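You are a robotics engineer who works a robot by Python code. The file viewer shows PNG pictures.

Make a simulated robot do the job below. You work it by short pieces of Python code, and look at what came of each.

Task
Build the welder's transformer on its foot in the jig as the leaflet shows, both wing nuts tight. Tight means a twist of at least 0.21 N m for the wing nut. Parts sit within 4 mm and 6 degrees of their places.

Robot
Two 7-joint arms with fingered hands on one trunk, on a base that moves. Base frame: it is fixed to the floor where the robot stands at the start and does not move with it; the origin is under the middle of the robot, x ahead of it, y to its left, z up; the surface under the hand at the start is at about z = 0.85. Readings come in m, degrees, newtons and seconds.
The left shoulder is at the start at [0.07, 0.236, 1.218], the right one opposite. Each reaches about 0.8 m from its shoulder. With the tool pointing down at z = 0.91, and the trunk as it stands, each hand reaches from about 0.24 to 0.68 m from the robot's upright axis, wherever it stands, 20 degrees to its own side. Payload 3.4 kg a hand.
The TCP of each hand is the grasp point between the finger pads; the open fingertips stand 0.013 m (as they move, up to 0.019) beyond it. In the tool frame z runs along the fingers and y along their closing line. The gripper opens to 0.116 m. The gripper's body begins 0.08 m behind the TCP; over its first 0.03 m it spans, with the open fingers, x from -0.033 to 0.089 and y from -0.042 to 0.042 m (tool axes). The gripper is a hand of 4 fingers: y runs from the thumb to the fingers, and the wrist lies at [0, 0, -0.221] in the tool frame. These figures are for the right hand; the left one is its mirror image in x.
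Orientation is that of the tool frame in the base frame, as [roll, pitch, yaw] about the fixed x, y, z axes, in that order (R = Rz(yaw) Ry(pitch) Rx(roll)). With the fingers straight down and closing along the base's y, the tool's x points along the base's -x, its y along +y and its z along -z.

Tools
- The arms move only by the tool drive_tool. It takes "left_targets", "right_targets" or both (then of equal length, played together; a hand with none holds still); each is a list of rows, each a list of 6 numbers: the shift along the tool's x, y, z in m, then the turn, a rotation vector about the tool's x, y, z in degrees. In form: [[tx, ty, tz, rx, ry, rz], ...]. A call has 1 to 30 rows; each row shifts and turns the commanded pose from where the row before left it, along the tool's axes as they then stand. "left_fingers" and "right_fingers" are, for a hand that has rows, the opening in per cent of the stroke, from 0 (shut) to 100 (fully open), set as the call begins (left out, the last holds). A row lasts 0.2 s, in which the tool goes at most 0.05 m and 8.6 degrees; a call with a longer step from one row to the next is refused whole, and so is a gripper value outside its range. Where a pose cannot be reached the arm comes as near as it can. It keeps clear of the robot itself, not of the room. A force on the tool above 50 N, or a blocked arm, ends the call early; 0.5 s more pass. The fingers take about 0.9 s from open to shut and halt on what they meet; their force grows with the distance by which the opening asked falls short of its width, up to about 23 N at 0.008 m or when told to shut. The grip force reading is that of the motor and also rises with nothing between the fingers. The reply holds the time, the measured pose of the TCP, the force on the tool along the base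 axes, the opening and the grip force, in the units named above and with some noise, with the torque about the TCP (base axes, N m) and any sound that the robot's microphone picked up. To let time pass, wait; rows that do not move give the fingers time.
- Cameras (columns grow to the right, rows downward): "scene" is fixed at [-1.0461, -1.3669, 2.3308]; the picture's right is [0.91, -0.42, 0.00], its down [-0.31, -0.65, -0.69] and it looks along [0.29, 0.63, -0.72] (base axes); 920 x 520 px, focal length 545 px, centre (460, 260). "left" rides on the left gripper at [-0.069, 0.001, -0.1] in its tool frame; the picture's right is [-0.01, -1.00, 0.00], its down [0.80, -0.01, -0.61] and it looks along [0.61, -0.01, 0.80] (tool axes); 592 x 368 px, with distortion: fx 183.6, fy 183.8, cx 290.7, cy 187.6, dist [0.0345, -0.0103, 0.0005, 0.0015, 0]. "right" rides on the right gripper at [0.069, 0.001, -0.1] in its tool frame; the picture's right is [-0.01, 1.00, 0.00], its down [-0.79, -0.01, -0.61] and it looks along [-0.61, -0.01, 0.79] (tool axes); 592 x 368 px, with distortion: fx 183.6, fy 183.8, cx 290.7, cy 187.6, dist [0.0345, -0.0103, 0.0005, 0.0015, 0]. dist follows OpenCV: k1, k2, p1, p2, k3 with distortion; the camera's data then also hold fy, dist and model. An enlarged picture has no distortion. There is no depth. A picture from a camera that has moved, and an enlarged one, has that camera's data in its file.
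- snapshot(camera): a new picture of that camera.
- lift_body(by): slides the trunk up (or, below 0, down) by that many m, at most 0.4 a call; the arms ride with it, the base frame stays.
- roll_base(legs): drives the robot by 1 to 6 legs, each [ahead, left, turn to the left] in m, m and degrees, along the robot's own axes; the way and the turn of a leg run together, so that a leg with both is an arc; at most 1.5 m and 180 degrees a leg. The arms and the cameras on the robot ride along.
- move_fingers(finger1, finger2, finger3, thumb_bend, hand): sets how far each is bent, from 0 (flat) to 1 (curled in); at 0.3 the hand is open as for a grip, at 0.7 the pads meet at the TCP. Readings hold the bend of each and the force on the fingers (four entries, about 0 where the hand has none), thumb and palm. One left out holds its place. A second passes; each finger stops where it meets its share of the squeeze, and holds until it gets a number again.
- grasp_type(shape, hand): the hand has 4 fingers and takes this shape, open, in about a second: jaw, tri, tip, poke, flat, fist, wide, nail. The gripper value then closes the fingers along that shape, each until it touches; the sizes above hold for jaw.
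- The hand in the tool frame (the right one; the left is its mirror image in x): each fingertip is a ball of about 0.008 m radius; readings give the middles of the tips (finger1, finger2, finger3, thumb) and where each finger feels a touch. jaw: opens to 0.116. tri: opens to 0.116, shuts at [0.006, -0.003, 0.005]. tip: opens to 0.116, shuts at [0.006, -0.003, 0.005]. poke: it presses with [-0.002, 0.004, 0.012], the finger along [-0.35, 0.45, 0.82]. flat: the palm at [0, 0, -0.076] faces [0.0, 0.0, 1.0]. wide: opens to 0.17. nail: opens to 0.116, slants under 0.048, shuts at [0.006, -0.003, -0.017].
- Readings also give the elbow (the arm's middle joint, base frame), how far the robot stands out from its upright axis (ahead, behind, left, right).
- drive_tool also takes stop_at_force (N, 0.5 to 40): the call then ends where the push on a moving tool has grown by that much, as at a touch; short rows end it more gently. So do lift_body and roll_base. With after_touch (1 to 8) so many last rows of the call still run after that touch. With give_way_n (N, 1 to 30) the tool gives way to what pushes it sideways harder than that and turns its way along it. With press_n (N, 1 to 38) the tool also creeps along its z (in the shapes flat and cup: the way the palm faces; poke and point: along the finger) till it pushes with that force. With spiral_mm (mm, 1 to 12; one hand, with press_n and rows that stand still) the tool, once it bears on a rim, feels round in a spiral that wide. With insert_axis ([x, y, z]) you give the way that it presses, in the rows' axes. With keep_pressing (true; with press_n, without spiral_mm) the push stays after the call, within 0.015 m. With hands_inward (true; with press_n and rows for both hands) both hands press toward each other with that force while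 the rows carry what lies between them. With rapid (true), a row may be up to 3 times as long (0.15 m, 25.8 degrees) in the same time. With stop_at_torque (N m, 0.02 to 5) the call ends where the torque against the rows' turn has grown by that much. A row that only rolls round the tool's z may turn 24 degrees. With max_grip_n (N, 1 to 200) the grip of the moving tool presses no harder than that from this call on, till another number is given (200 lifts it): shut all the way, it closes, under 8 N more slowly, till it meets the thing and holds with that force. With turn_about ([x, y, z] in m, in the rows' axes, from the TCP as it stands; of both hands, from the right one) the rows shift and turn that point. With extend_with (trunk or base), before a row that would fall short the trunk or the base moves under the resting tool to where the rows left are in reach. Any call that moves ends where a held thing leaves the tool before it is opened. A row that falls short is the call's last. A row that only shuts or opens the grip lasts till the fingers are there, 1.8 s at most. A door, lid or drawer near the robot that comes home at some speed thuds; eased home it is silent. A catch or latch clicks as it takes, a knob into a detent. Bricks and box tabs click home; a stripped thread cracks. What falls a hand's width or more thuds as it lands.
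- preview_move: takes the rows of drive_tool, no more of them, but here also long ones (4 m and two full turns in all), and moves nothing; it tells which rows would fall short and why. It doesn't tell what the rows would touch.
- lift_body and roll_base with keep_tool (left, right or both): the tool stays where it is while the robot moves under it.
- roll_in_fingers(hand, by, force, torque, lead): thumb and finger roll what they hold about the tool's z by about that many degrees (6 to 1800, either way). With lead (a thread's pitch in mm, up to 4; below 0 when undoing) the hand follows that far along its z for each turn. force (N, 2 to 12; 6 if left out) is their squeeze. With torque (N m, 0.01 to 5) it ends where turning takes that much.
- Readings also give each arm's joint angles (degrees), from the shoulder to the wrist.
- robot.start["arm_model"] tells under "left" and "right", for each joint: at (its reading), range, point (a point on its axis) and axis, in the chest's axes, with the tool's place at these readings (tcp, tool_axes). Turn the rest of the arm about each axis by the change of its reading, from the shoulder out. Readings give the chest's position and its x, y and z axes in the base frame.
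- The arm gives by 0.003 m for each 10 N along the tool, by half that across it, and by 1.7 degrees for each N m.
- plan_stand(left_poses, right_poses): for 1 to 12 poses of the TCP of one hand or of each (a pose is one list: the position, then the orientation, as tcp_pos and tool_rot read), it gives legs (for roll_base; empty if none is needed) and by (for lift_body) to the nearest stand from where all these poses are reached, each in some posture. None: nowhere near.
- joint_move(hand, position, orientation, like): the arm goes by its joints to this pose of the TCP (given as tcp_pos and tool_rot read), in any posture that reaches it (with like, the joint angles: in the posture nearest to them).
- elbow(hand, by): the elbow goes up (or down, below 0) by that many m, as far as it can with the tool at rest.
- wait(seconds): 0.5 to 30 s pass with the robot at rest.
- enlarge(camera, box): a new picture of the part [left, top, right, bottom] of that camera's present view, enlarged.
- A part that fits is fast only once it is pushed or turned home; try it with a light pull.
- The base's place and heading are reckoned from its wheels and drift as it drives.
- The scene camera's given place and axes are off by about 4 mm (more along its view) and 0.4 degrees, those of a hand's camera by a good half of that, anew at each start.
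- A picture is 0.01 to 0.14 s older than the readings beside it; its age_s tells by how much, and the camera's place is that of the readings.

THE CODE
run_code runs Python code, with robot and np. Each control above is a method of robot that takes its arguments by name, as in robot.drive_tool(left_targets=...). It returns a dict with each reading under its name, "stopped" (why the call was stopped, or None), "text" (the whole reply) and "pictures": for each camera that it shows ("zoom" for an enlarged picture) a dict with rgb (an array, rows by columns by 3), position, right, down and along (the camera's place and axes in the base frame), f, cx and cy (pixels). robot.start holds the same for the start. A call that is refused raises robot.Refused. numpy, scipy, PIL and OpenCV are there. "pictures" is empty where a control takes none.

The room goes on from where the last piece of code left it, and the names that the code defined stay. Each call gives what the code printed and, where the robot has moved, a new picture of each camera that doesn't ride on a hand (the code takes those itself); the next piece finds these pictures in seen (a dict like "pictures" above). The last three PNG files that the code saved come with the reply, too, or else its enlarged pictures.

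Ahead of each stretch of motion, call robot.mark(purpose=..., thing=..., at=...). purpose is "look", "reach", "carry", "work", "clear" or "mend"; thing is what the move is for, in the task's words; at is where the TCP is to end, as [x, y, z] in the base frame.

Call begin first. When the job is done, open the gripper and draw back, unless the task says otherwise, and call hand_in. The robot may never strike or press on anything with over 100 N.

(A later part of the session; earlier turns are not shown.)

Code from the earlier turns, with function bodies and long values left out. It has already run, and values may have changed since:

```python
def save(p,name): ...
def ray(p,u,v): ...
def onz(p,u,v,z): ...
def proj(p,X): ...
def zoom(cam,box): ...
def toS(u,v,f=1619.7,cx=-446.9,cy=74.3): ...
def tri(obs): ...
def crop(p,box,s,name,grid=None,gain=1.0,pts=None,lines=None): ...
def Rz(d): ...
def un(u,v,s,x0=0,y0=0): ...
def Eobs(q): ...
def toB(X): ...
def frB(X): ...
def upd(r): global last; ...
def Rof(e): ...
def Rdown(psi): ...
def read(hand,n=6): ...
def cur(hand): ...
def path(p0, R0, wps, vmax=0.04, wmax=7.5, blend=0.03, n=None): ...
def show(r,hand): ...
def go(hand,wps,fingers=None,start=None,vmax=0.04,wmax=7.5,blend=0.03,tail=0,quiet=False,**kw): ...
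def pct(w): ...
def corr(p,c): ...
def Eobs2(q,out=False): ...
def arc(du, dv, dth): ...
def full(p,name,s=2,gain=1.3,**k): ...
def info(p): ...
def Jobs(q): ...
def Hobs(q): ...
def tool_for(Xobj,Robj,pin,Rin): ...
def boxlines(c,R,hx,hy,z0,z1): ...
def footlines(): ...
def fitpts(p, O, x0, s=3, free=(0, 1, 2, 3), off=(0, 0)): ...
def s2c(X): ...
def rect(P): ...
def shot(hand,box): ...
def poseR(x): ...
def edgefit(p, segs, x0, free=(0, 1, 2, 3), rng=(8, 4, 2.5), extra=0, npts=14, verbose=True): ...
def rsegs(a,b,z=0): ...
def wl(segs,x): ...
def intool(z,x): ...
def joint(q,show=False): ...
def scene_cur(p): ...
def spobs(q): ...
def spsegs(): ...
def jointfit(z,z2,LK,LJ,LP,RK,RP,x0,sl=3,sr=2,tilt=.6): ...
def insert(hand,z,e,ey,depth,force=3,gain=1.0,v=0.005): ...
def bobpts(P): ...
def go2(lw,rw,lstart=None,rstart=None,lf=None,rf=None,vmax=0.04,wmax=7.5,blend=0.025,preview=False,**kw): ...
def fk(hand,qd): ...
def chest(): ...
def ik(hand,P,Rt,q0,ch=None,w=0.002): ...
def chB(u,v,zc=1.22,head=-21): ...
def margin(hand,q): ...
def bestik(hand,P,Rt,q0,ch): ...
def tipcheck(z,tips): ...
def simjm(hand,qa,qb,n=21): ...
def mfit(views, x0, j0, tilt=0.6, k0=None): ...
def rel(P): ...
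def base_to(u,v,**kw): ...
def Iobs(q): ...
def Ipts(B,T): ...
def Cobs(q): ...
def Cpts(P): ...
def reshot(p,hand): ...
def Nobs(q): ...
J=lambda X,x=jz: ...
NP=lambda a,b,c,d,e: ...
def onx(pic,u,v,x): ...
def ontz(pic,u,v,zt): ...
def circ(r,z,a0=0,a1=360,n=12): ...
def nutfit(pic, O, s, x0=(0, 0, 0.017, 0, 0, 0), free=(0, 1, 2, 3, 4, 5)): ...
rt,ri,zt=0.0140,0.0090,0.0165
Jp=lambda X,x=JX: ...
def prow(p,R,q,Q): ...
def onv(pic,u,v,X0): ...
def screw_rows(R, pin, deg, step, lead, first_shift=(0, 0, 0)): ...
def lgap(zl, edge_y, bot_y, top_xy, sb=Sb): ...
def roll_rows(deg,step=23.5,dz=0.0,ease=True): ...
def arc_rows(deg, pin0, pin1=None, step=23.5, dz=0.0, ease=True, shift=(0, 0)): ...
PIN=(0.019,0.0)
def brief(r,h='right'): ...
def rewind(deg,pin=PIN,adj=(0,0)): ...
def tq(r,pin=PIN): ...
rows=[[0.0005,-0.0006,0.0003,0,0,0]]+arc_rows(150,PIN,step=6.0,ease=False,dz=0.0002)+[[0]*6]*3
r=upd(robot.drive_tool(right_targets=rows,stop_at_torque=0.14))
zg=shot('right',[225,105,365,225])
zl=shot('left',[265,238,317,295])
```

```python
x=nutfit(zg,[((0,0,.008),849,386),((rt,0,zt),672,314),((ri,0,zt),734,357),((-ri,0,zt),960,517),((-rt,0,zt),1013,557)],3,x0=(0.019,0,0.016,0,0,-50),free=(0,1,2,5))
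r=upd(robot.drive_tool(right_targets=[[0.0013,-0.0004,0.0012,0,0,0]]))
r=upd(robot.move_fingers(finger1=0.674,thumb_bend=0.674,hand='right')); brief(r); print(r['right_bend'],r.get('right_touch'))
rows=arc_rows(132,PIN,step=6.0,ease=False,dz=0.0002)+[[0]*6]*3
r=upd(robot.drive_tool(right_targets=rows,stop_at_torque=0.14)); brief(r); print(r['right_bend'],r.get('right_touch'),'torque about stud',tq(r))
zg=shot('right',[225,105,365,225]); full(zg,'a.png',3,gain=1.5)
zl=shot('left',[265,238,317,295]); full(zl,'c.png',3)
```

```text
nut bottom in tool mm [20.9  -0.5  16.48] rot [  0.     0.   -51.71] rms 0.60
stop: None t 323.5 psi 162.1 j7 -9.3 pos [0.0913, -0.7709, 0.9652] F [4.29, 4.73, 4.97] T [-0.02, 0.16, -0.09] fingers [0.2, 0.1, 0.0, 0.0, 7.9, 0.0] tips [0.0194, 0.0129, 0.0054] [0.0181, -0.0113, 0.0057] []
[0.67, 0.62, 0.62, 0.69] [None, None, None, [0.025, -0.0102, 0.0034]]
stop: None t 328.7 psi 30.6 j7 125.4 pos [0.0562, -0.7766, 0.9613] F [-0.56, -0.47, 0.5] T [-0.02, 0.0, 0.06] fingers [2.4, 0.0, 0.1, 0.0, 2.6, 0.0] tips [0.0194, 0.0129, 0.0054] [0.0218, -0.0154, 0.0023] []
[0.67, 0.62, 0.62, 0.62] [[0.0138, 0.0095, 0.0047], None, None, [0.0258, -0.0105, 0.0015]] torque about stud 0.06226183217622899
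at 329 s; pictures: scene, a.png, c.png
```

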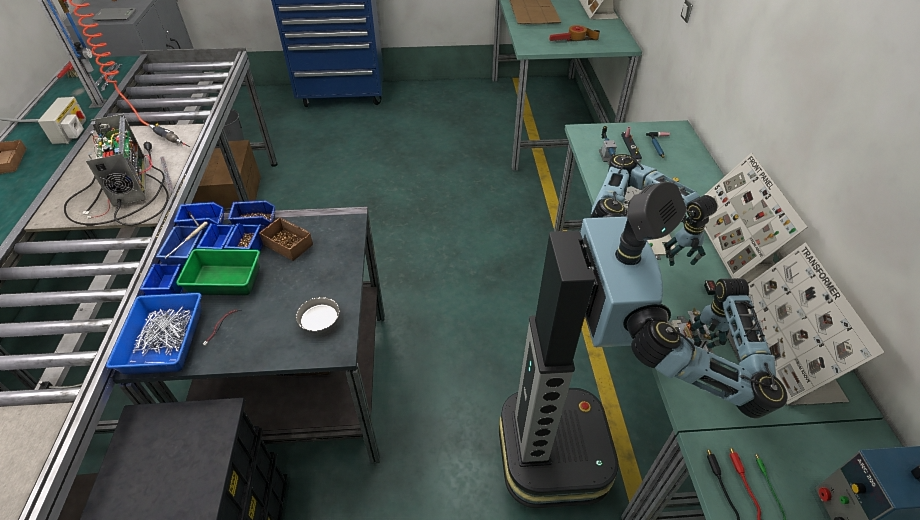

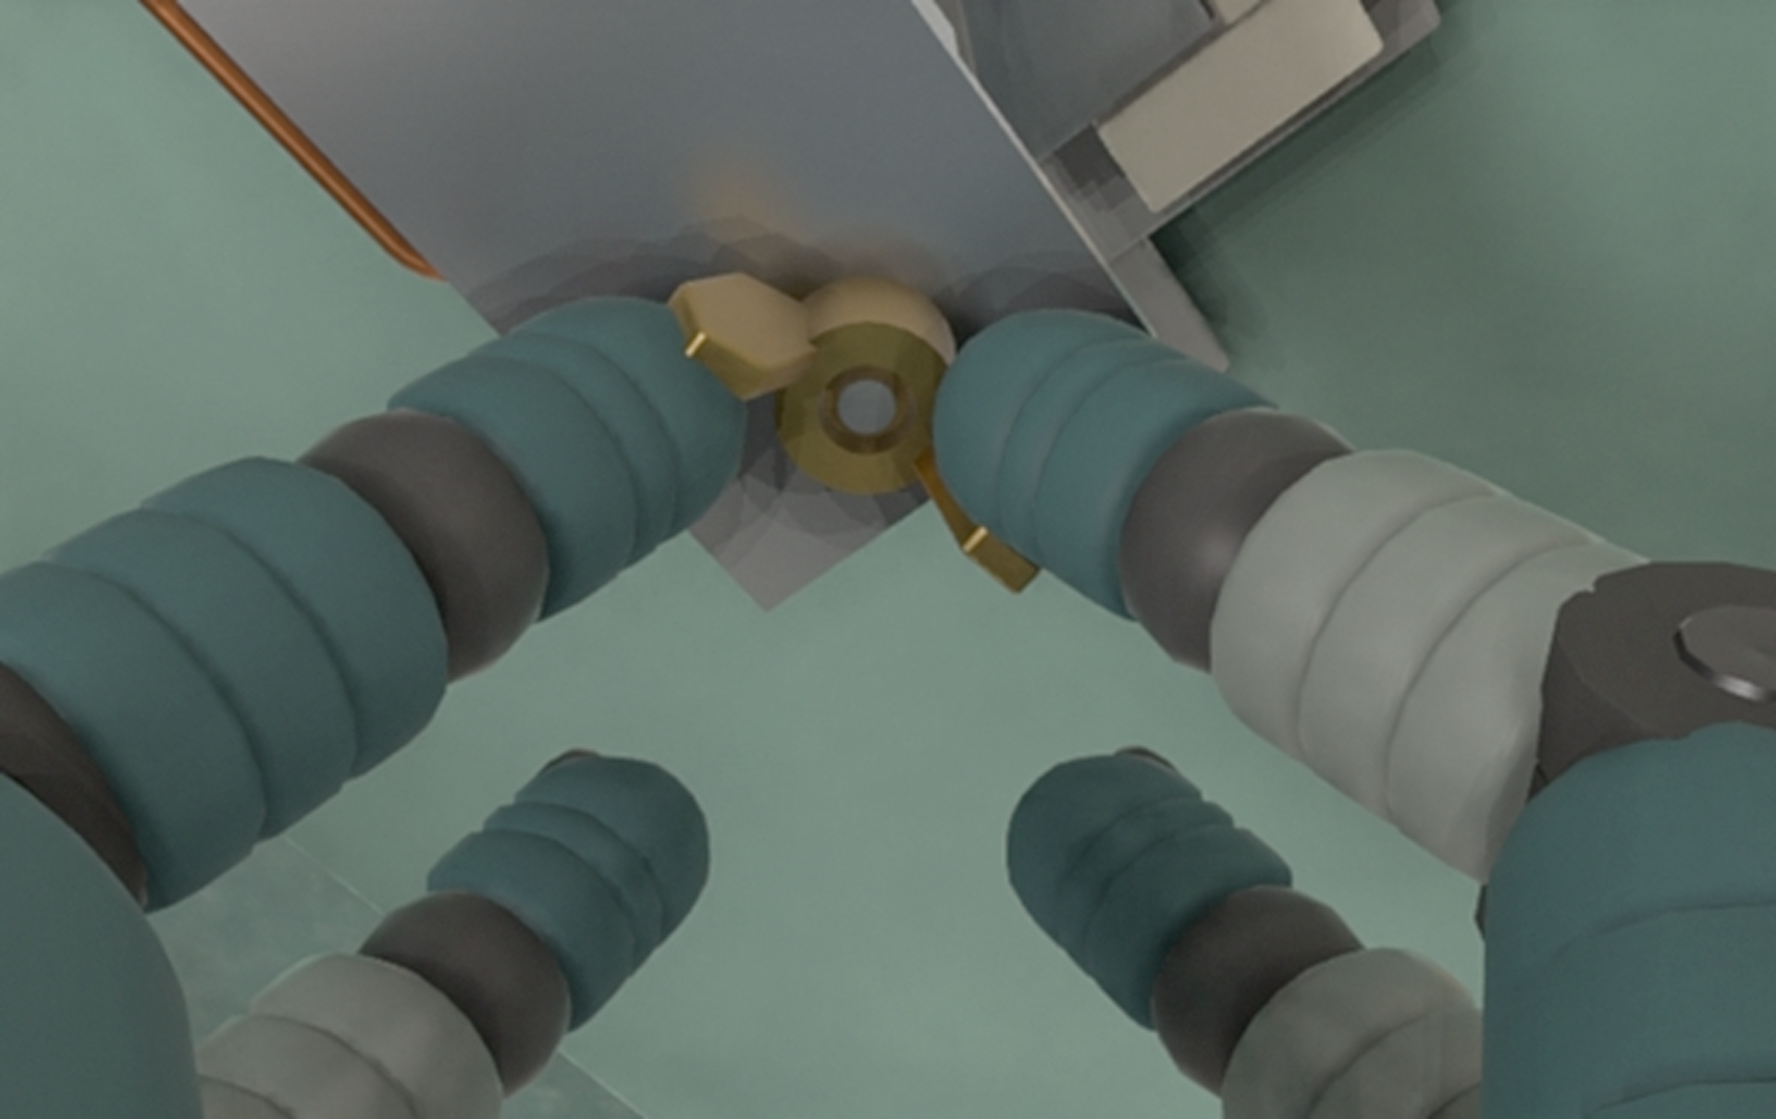

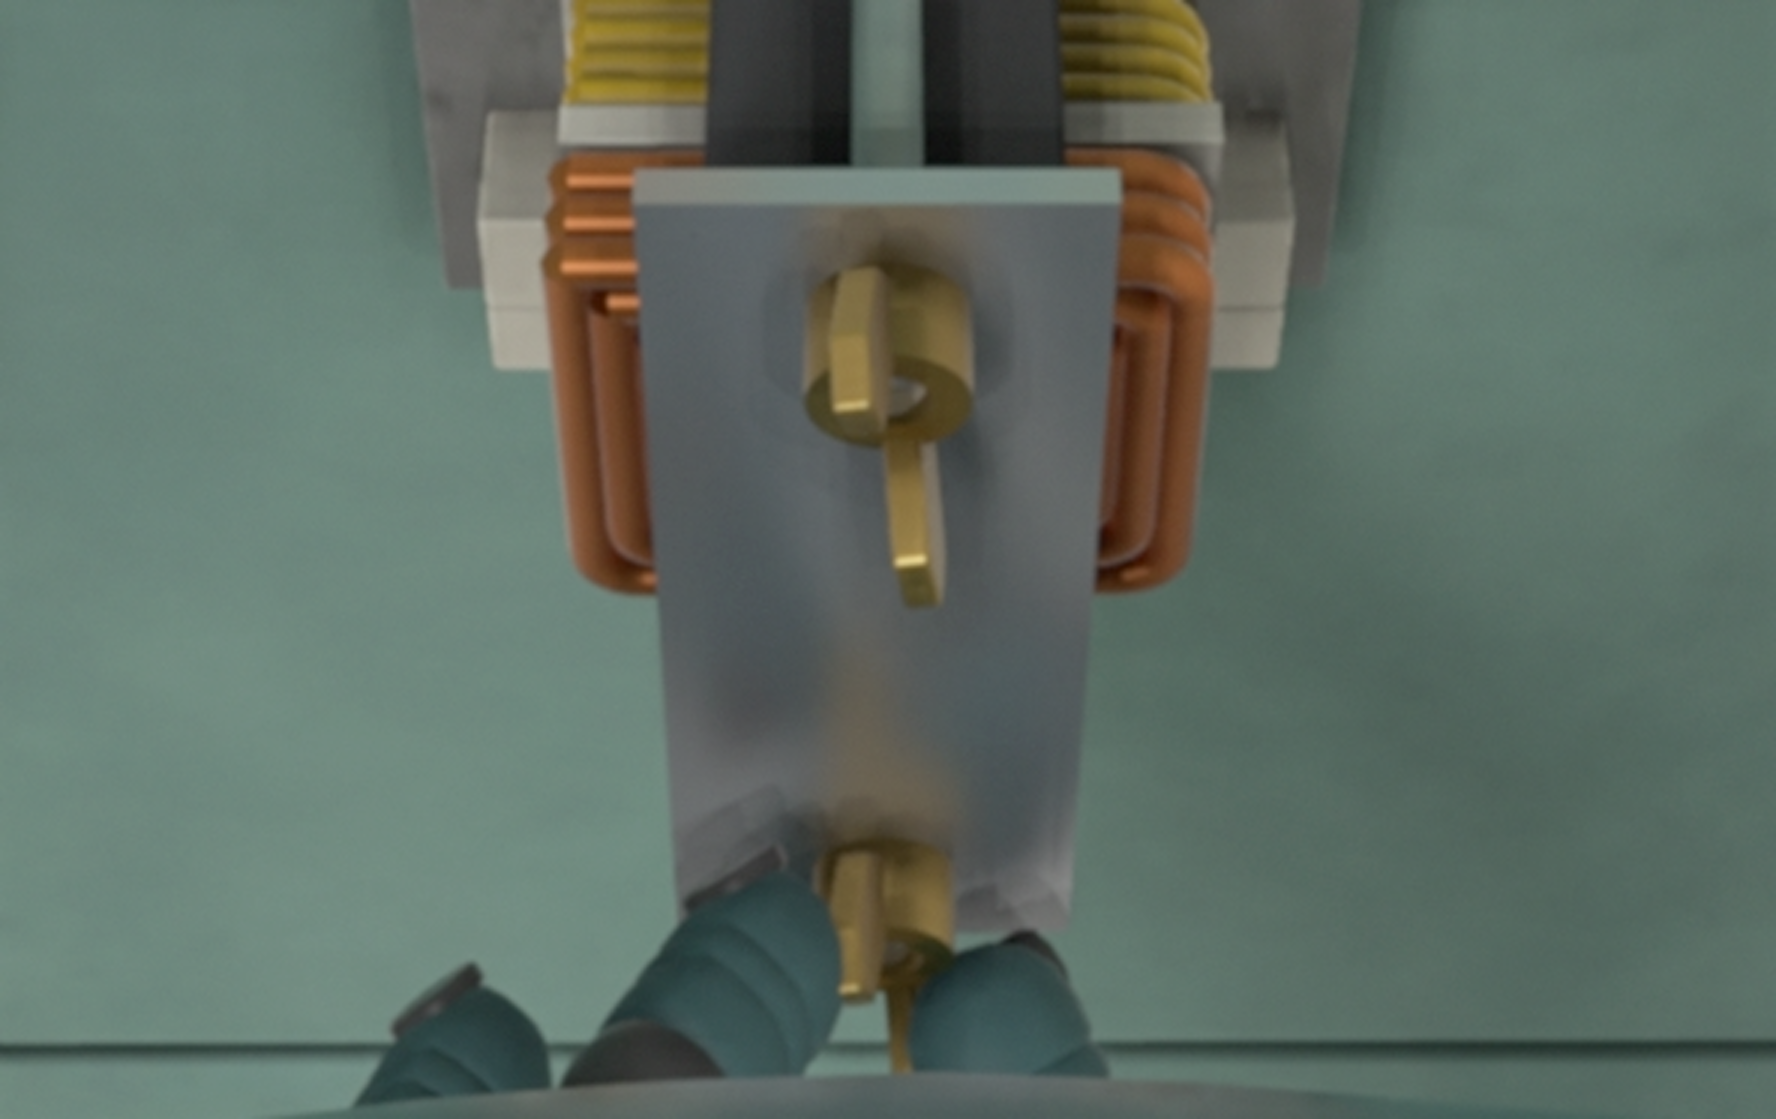

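```python
r=rewind(192,adj=(0.0,0.0)); brief(r); print(r['right_fingertips'])
zg=shot('right',[225,105,365,225]); full(zg,'a.png',3,gain=1.5)
zz=shot('right',[275,130,315,165]); full(zz,'b.png',2,gain=1.6)
```

```text
stop: None t 331.7 psi -137.8 j7 -66.0 pos [0.0845, -0.7545, 0.9613] F [-0.1, 0.3, 0.7] T [0.02, -0.01, -0.02] fingers [0.0, 0.1, 0.1, 0.1, 0.1, 0.1] tips [0.0189, 0.026, 0.0059] [0.0183, -0.0264, 0.0038] []
[[0.0189, 0.026, 0.0059], [-0.0192, 0.0268, 0.0042], [-0.0198, -0.0258, 0.0055], [0.0183, -0.0264, 0.0038]]
at 332 s; pictures: scene, a.png, b.png
```

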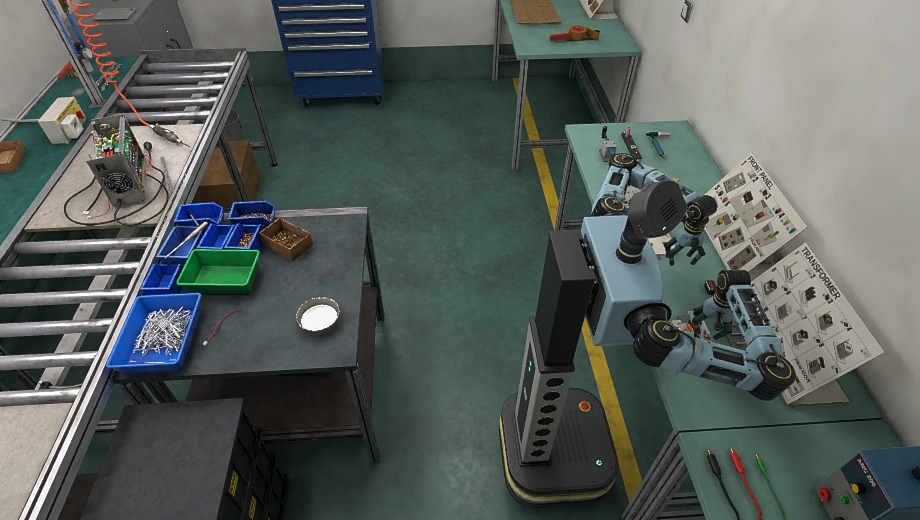

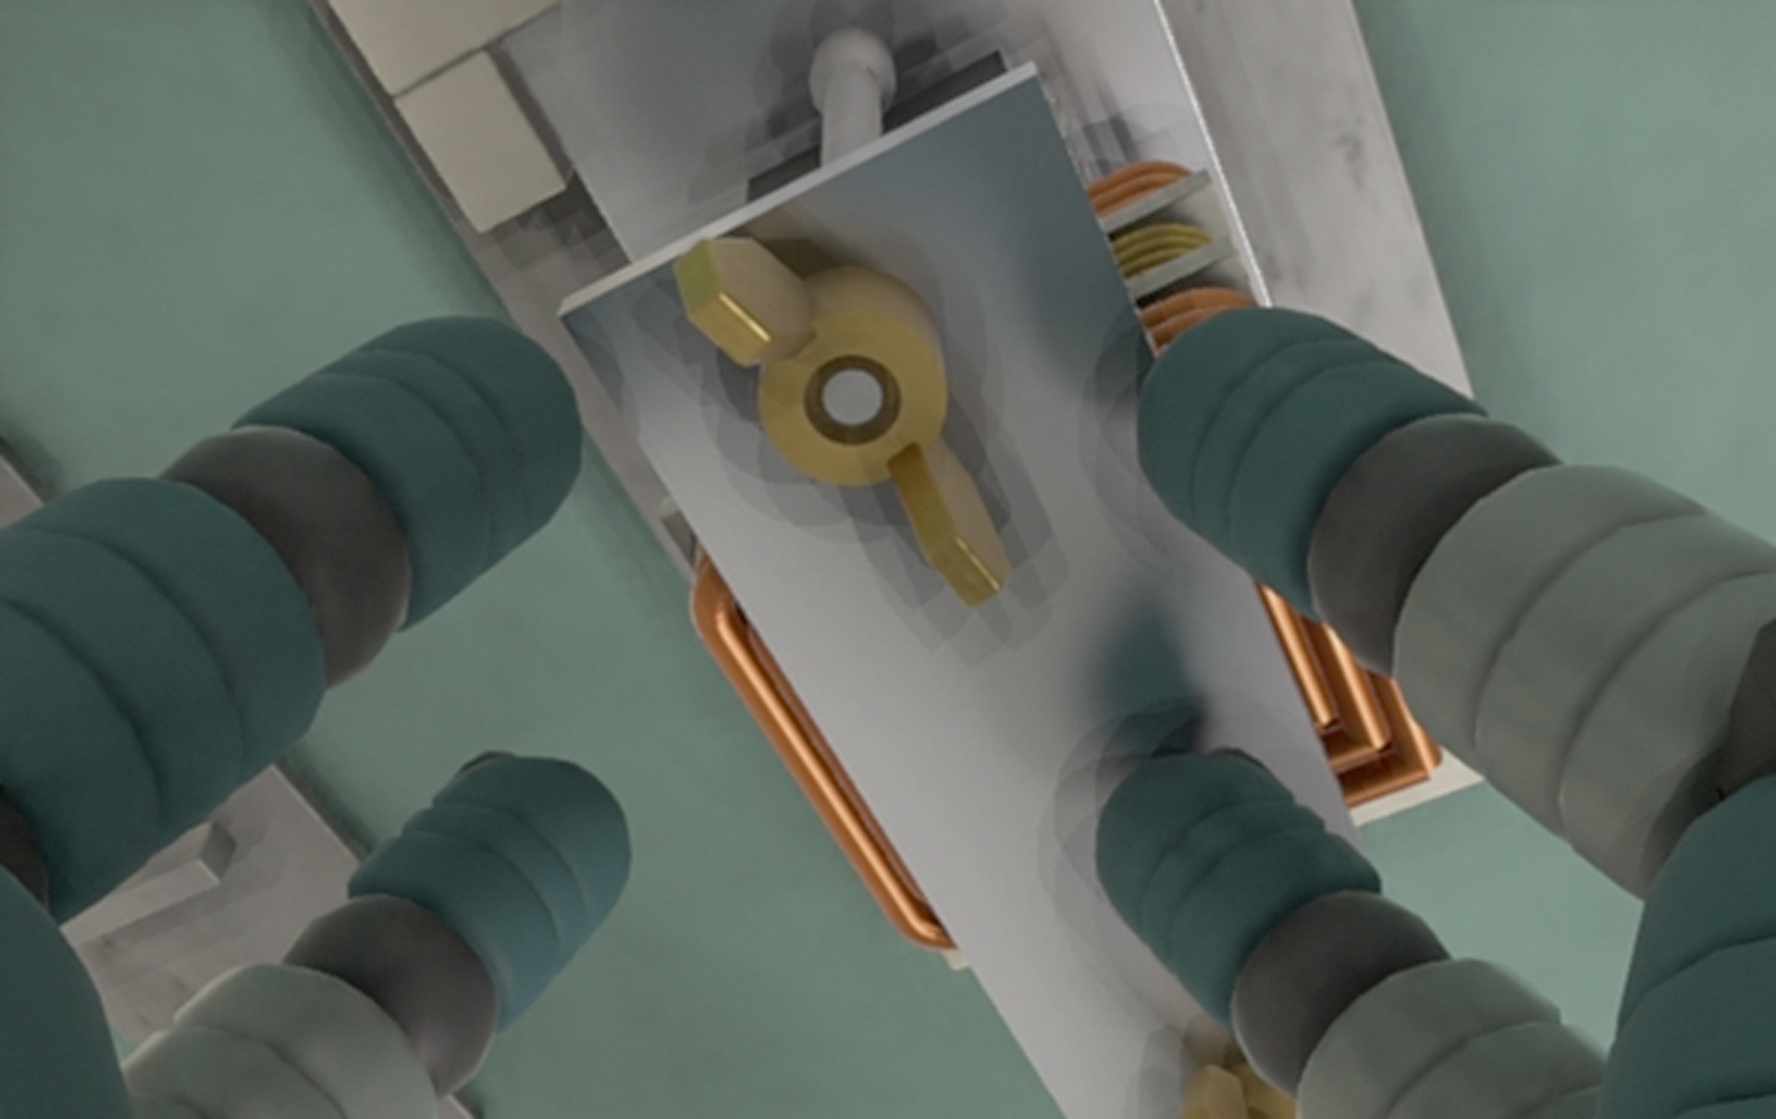

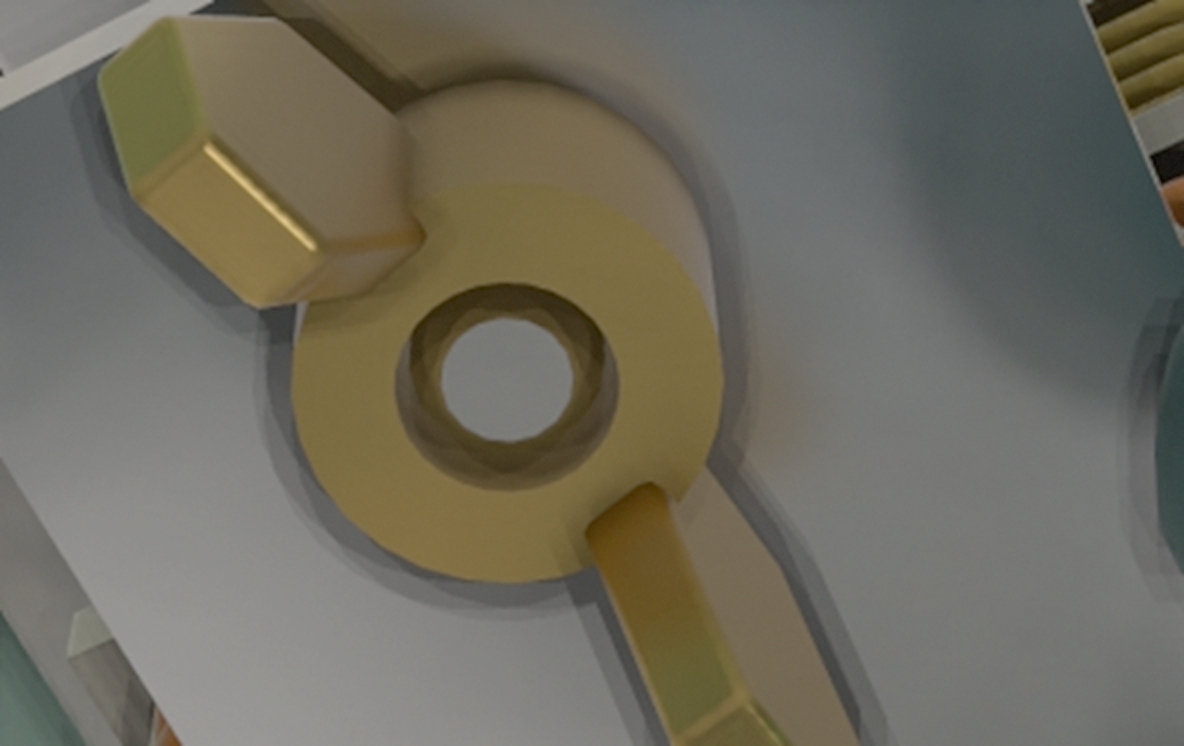

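```python
x=nutfit(zg,[((0,0,.008),853,398),((rt,0,zt),703,306),((ri,0,zt),757,353),((-ri,0,zt),944,553),((-rt,0,zt),984,598)],3,x0=(0.019,0,0.016,0,0,-43),free=(0,1,2,5))
r=upd(robot.drive_tool(right_targets=[[0.0007,-0.0002,0.0011,0,0,0]],right_fingers=float(pct(0.014)),max_grip_n=20))
r=upd(robot.move_fingers(finger1=0.674,thumb_bend=0.674,hand='right')); brief(r); print(r['right_bend'],r.get('right_touch'))
rows=arc_rows(135,PIN,step=5.0,ease=False,dz=0.0002)+[[0]*6]*3
r=upd(robot.drive_tool(right_targets=rows,stop_at_torque=0.13)); brief(r); print(r['right_bend'],r.get('right_touch'),'torque about stud',tq(r))
zg=shot('right',[225,105,365,225]); full(zg,'a.png',3,gain=1.5)
zl=shot('left',[265,238,317,295]); full(zl,'c.png',3)
```

```text
nut bottom in tool mm [19.82 -0.33 16.19] rot [  0.     0.   -40.55] rms 1.07
stop: None t 333.6 psi -137.9 j7 -66.1 pos [0.0859, -0.7567, 0.9617] F [1.13, -1.69, 3.18] T [-0.03, 0.06, 0.06] fingers [5.9, 0.0, 0.0, 0.0, 0.0, 0.0] tips [0.019, 0.0096, 0.0031] [0.0178, -0.0123, 0.0049] []
[0.7, 0.72, 0.72, 0.67] [[0.0129, 0.0078, 0.0027], None, None, None]
stop: None t 341.7 psi 87.6 j7 65.9 pos [0.0695, -0.7865, 0.9608] F [0.32, 1.03, 2.41] T [0.05, -0.02, 0.15] fingers [5.7, 0.0, 0.0, 0.1, 4.5, 0.0] tips [0.0192, 0.0158, 0.0058] [0.0189, -0.0119, 0.0057] []
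[0.64, 0.72, 0.72, 0.69] [[0.0138, 0.014, 0.0061], None, None, [0.0241, -0.0092, 0.0056]] torque about stud 0.15524364108859182
at 342 s; pictures: scene, a.png, c.png
```

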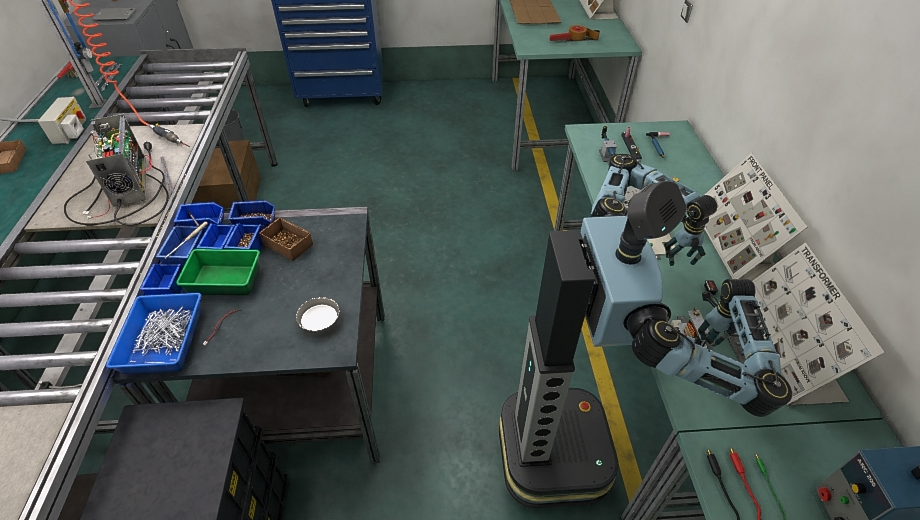

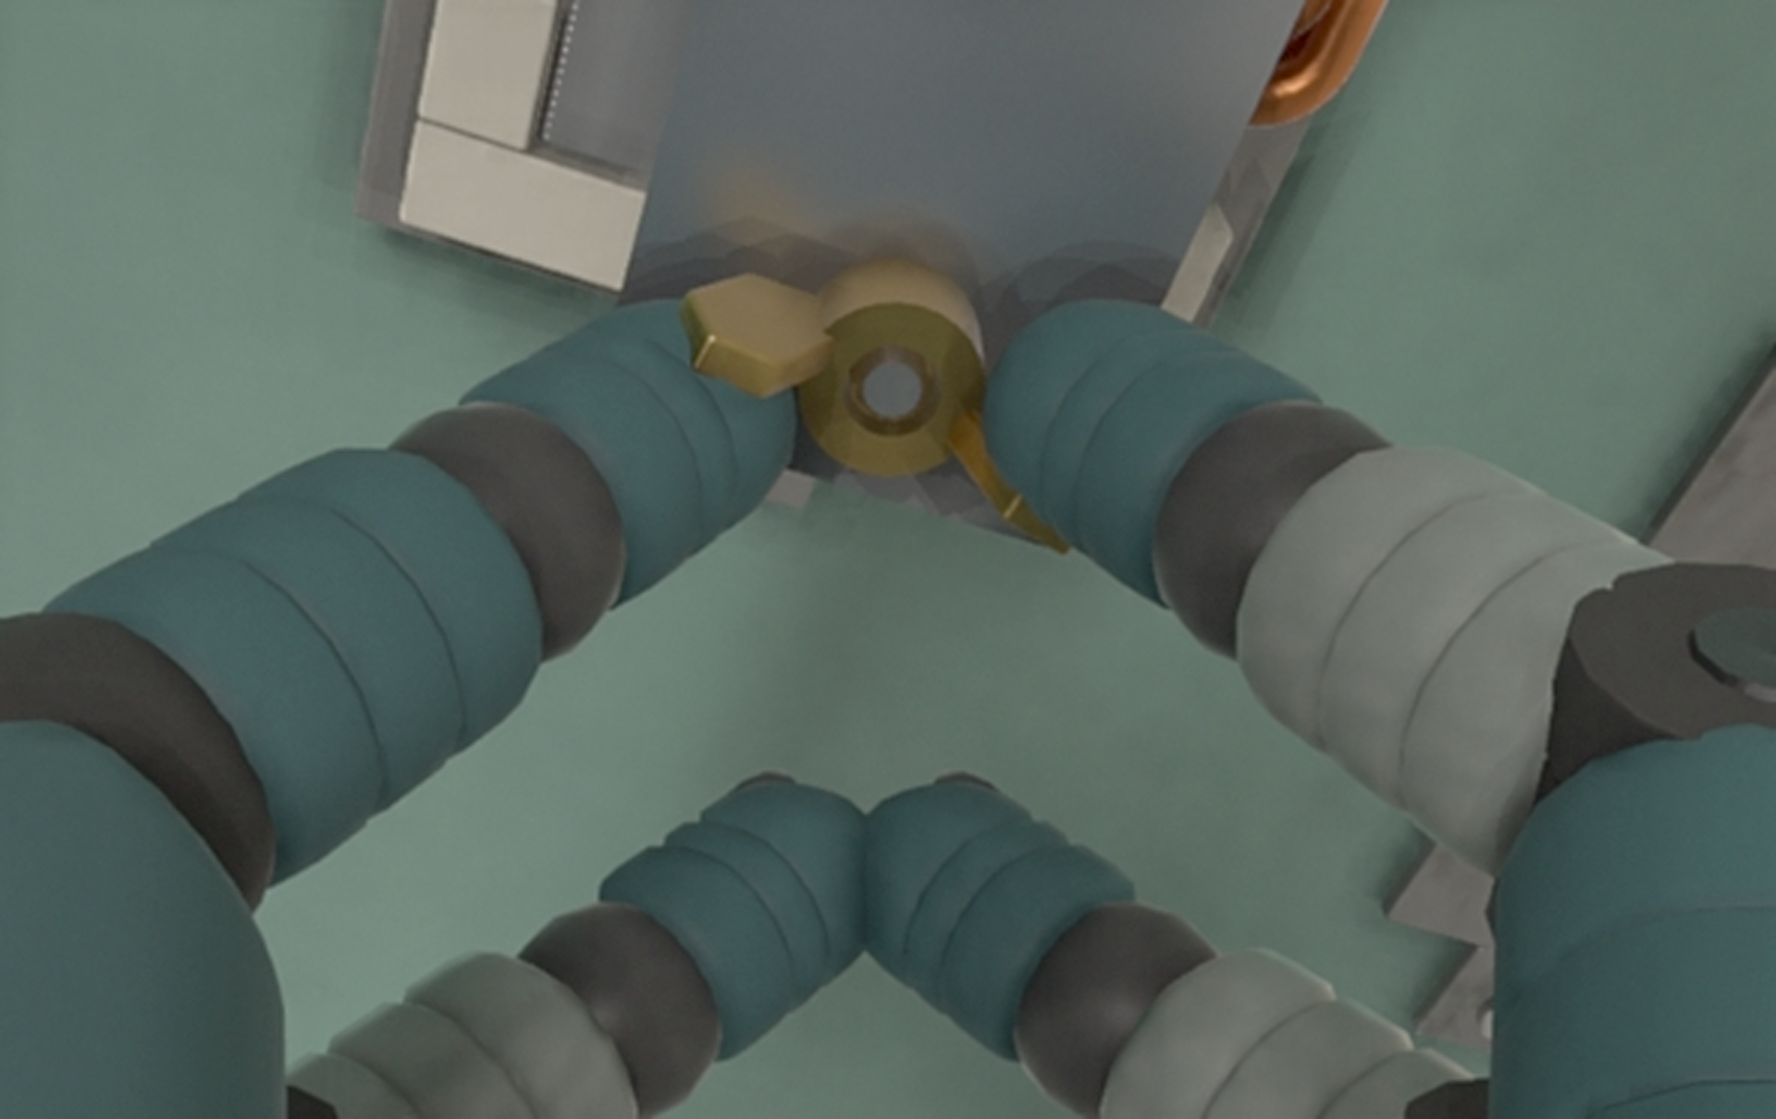

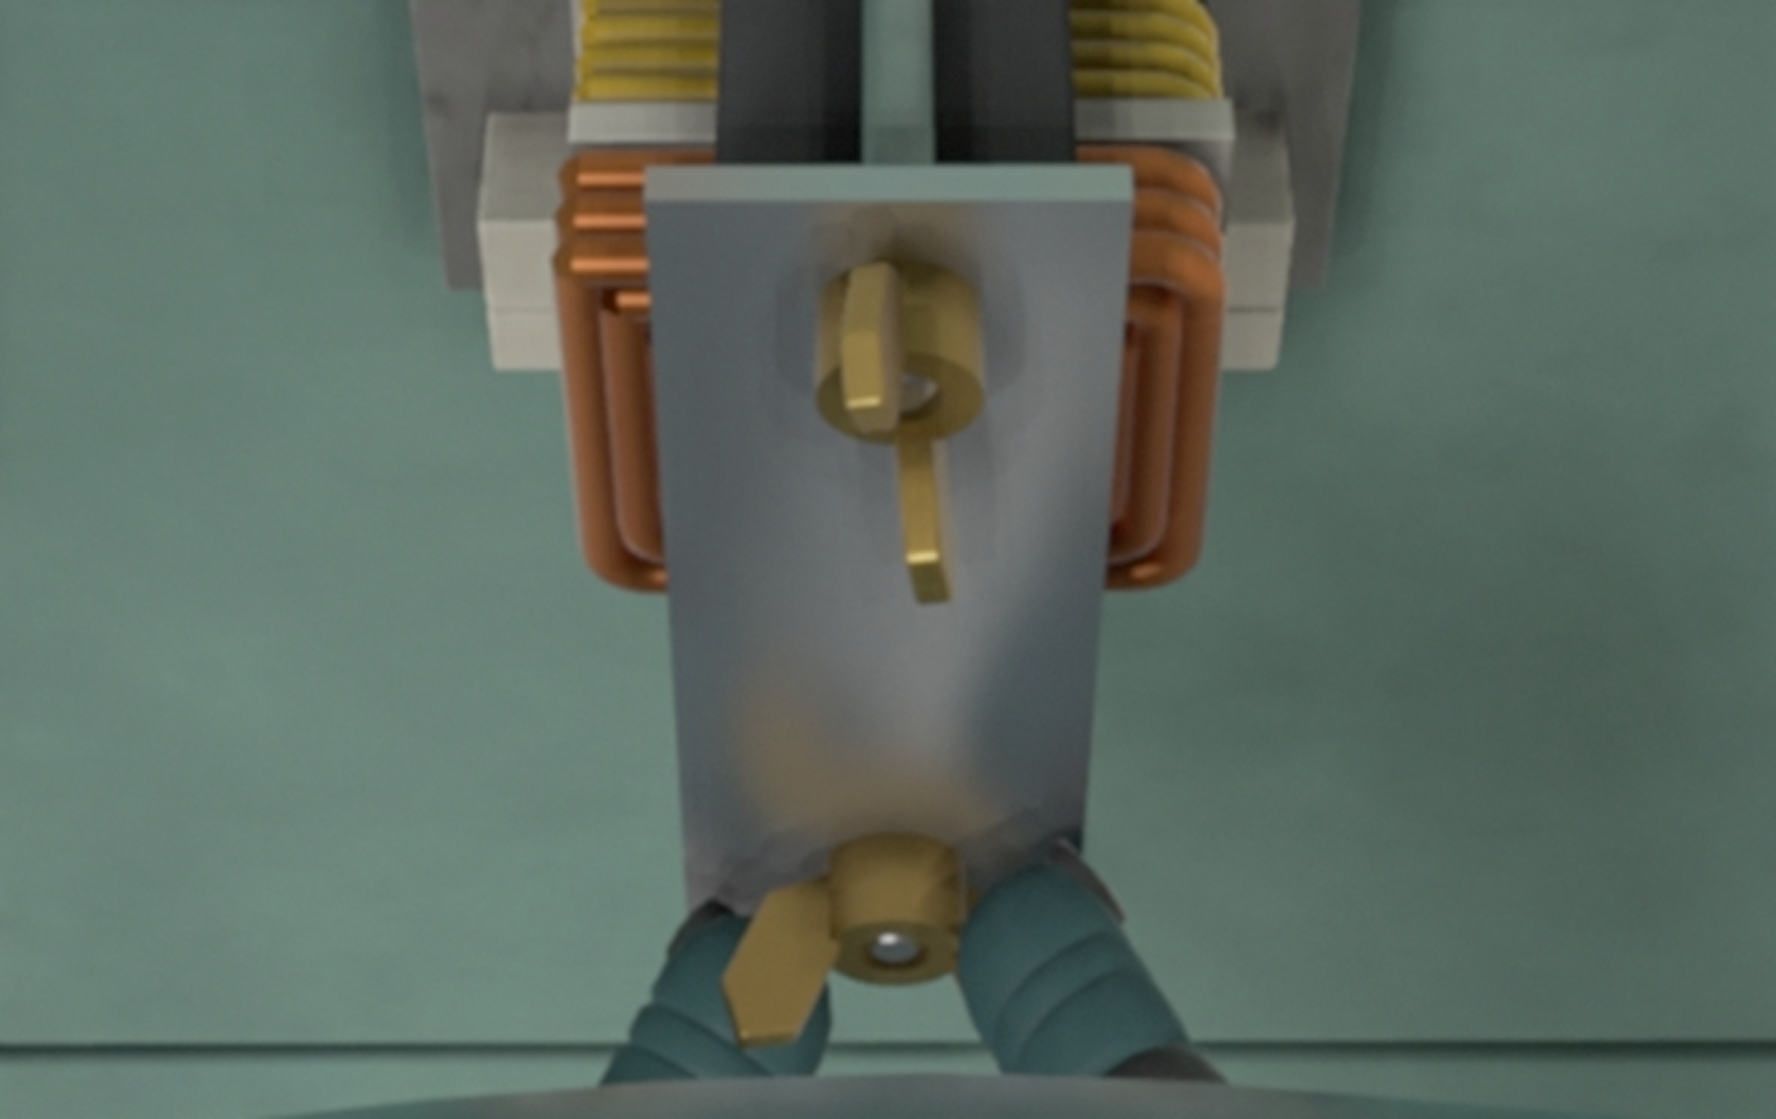

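```python
r=upd(robot.drive_tool(right_targets=[[0.0004,0.0019,0,0,0,0]])); brief(r)
r=upd(robot.move_fingers(finger1=0.686,thumb_bend=0.686,hand='right')); brief(r); print(r['right_bend'],r.get('right_touch'),'torque about stud',tq(r))
rows=arc_rows(24,PIN,step=3,ease=False)+[[0]*6]*3
r=upd(robot.drive_tool(right_targets=rows,stop_at_torque=0.2)); brief(r); print(r['right_bend'],r.get('right_touch'),'torque about stud',tq(r))
zg=shot('right',[225,105,365,225]); full(zg,'a.png',3,gain=1.5)
zl=shot('left',[265,238,317,295]); full(zl,'c.png',3)
```

```text
stop: None t 342.5 psi 87.6 j7 65.5 pos [0.0722, -0.7861, 0.9604] F [0.3, 1.7, 2.6] T [0.05, -0.01, 0.07] fingers [3.1, 0.0, 0.0, 0.0, 2.0, 0.0] tips [0.019, 0.0153, 0.0059] [0.0183, -0.0138, 0.0051] []
stop: None t 343.5 psi 87.7 j7 65.5 pos [0.0722, -0.7865, 0.9603] F [0.17, 0.24, 1.47] T [0.0, 0.05, 0.15] fingers [6.7, 0.0, 0.0, 0.1, 6.8, 0.0] tips [0.0181, 0.0135, 0.0063] [0.0186, -0.0121, 0.0056] []
[0.66, 0.72, 0.72, 0.67] [[0.0144, 0.0111, 0.0063], None, None, [0.0224, -0.0087, 0.005]] torque about stud 0.15304299400320504
stop: None t 345.8 psi 63.8 j7 90.3 pos [0.0638, -0.7848, 0.9607] F [1.0, 0.36, 1.2] T [0.02, -0.01, 0.16] fingers [8.5, 0.0, 0.0, 0.0, 7.5, 0.0] tips [0.0181, 0.0135, 0.0063] [0.0186, -0.0121, 0.0056] []
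[0.66, 0.72, 0.72, 0.67] [[0.0152, 0.0114, 0.0062], None, None, [0.0225, -0.0091, 0.0045]] torque about stud 0.17402821629538906
at 346 s; pictures: scene, a.png, c.png
```

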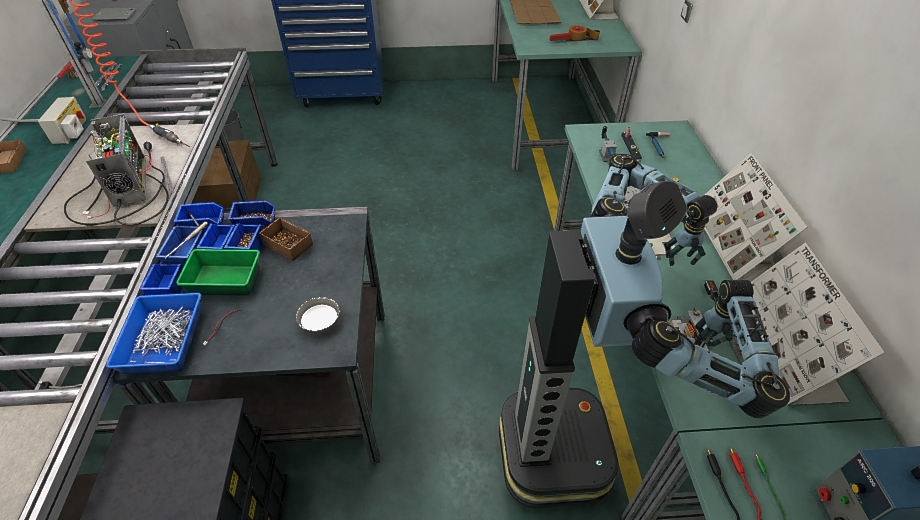

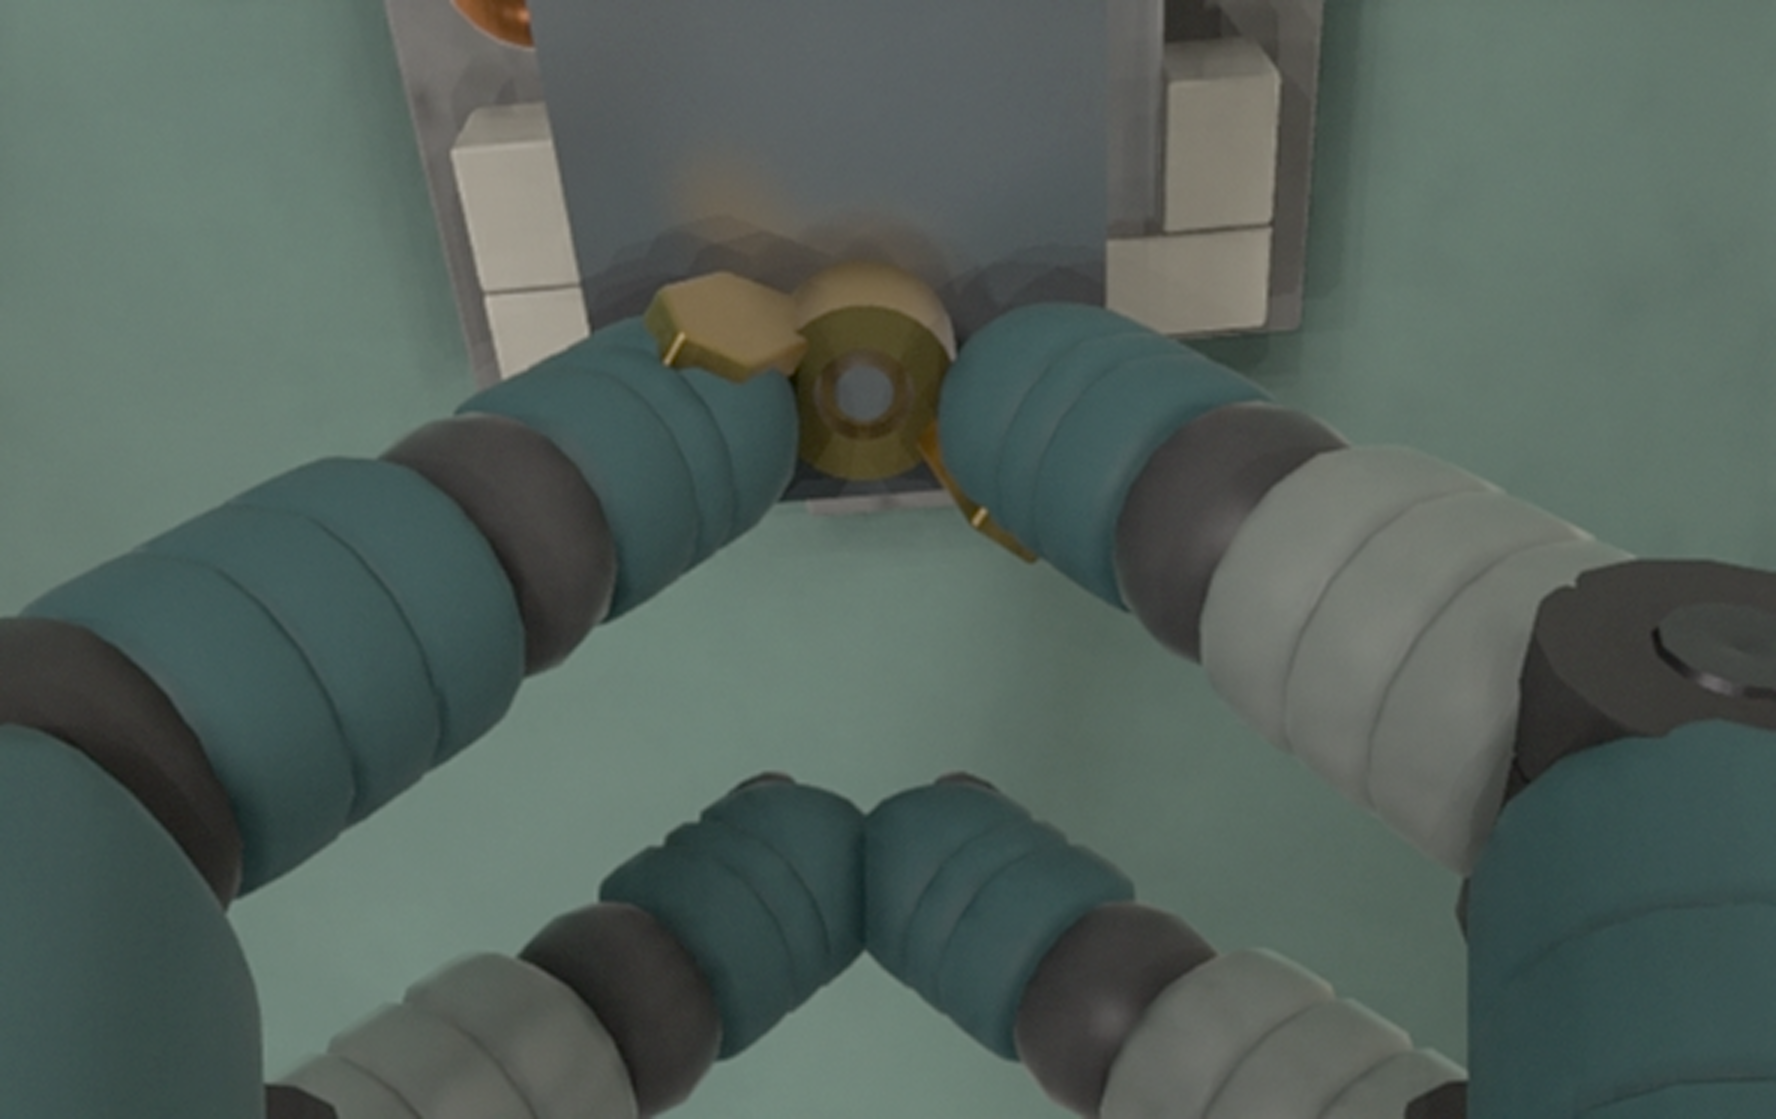

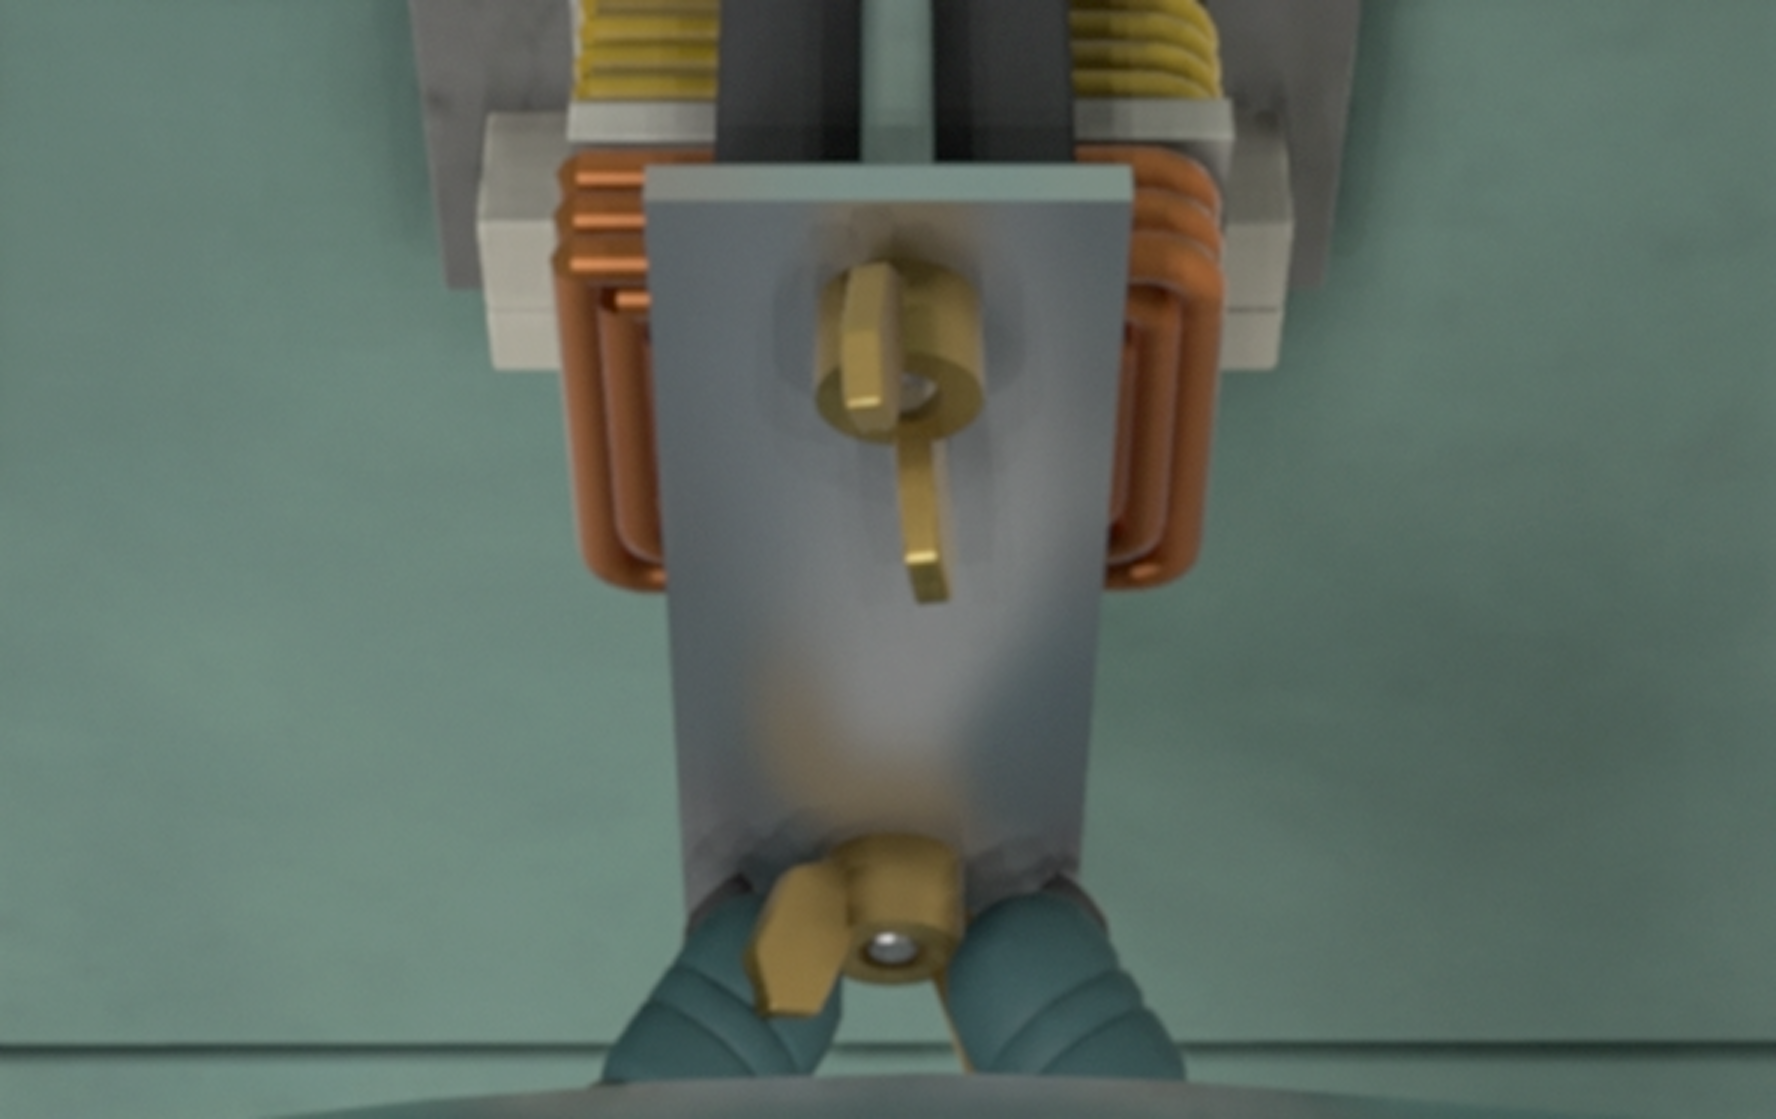

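```python
def tstep(deg,shift=(0,0,0),stop=0.2):
    rows=arc_rows(deg,PIN,step=3,ease=False)
    for i in range(3): rows[0][i]+=shift[i]
    r=upd(robot.drive_tool(right_targets=rows+[[0]*6]*3,stop_at_torque=stop)); brief(r)
    ff=r['right_finger forces']; t=r.get('right_touch')
    print('  bend',r['right_bend'],'touch',t,'wrist torque about stud %.3f'%tq(r),' finger sum',round(ff[0]+ff[4],1))
    return r
r=tstep(18,(0.0002,0.0001,0))
if not r.get('stopped') and tq(r)<0.3: r=tstep(18)
zg=shot('right',[225,105,365,225]); full(zg,'a.png',3,gain=1.5)
zl=shot('left',[265,238,317,295]); full(zl,'c.png',3)
```

```text
stop: None t 348.0 psi 45.8 j7 109.4 pos [0.0582, -0.7807, 0.961] F [0.52, 1.62, 1.35] T [0.03, -0.01, 0.21] fingers [9.0, 0.0, 0.1, 0.1, 8.1, 0.0] tips [0.019, 0.0143, 0.0049] [0.018, -0.0123, 0.0044] []
  bend [0.66, 0.72, 0.72, 0.67] touch [[0.0151, 0.0113, 0.0045], None, None, [0.0234, -0.0087, 0.0048]] wrist torque about stud 0.196  finger sum 17.1
stop: None t 349.9 psi 27.7 j7 128.3 pos [0.0554, -0.7769, 0.9595] F [-0.38, 1.13, 1.22] T [0.06, -0.02, 0.29] fingers [10.4, 0.0, 0.0, 0.0, 10.7, 0.0] tips [0.0193, 0.0132, 0.0046] [0.0181, -0.0124, 0.0057] []
  bend [0.66, 0.72, 0.72, 0.67] touch [[0.0154, 0.0111, 0.0042], None, None, [0.023, -0.0102, 0.0051]] wrist torque about stud 0.268  finger sum 21.1
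at 350 s; pictures: scene, a.png, c.png
```

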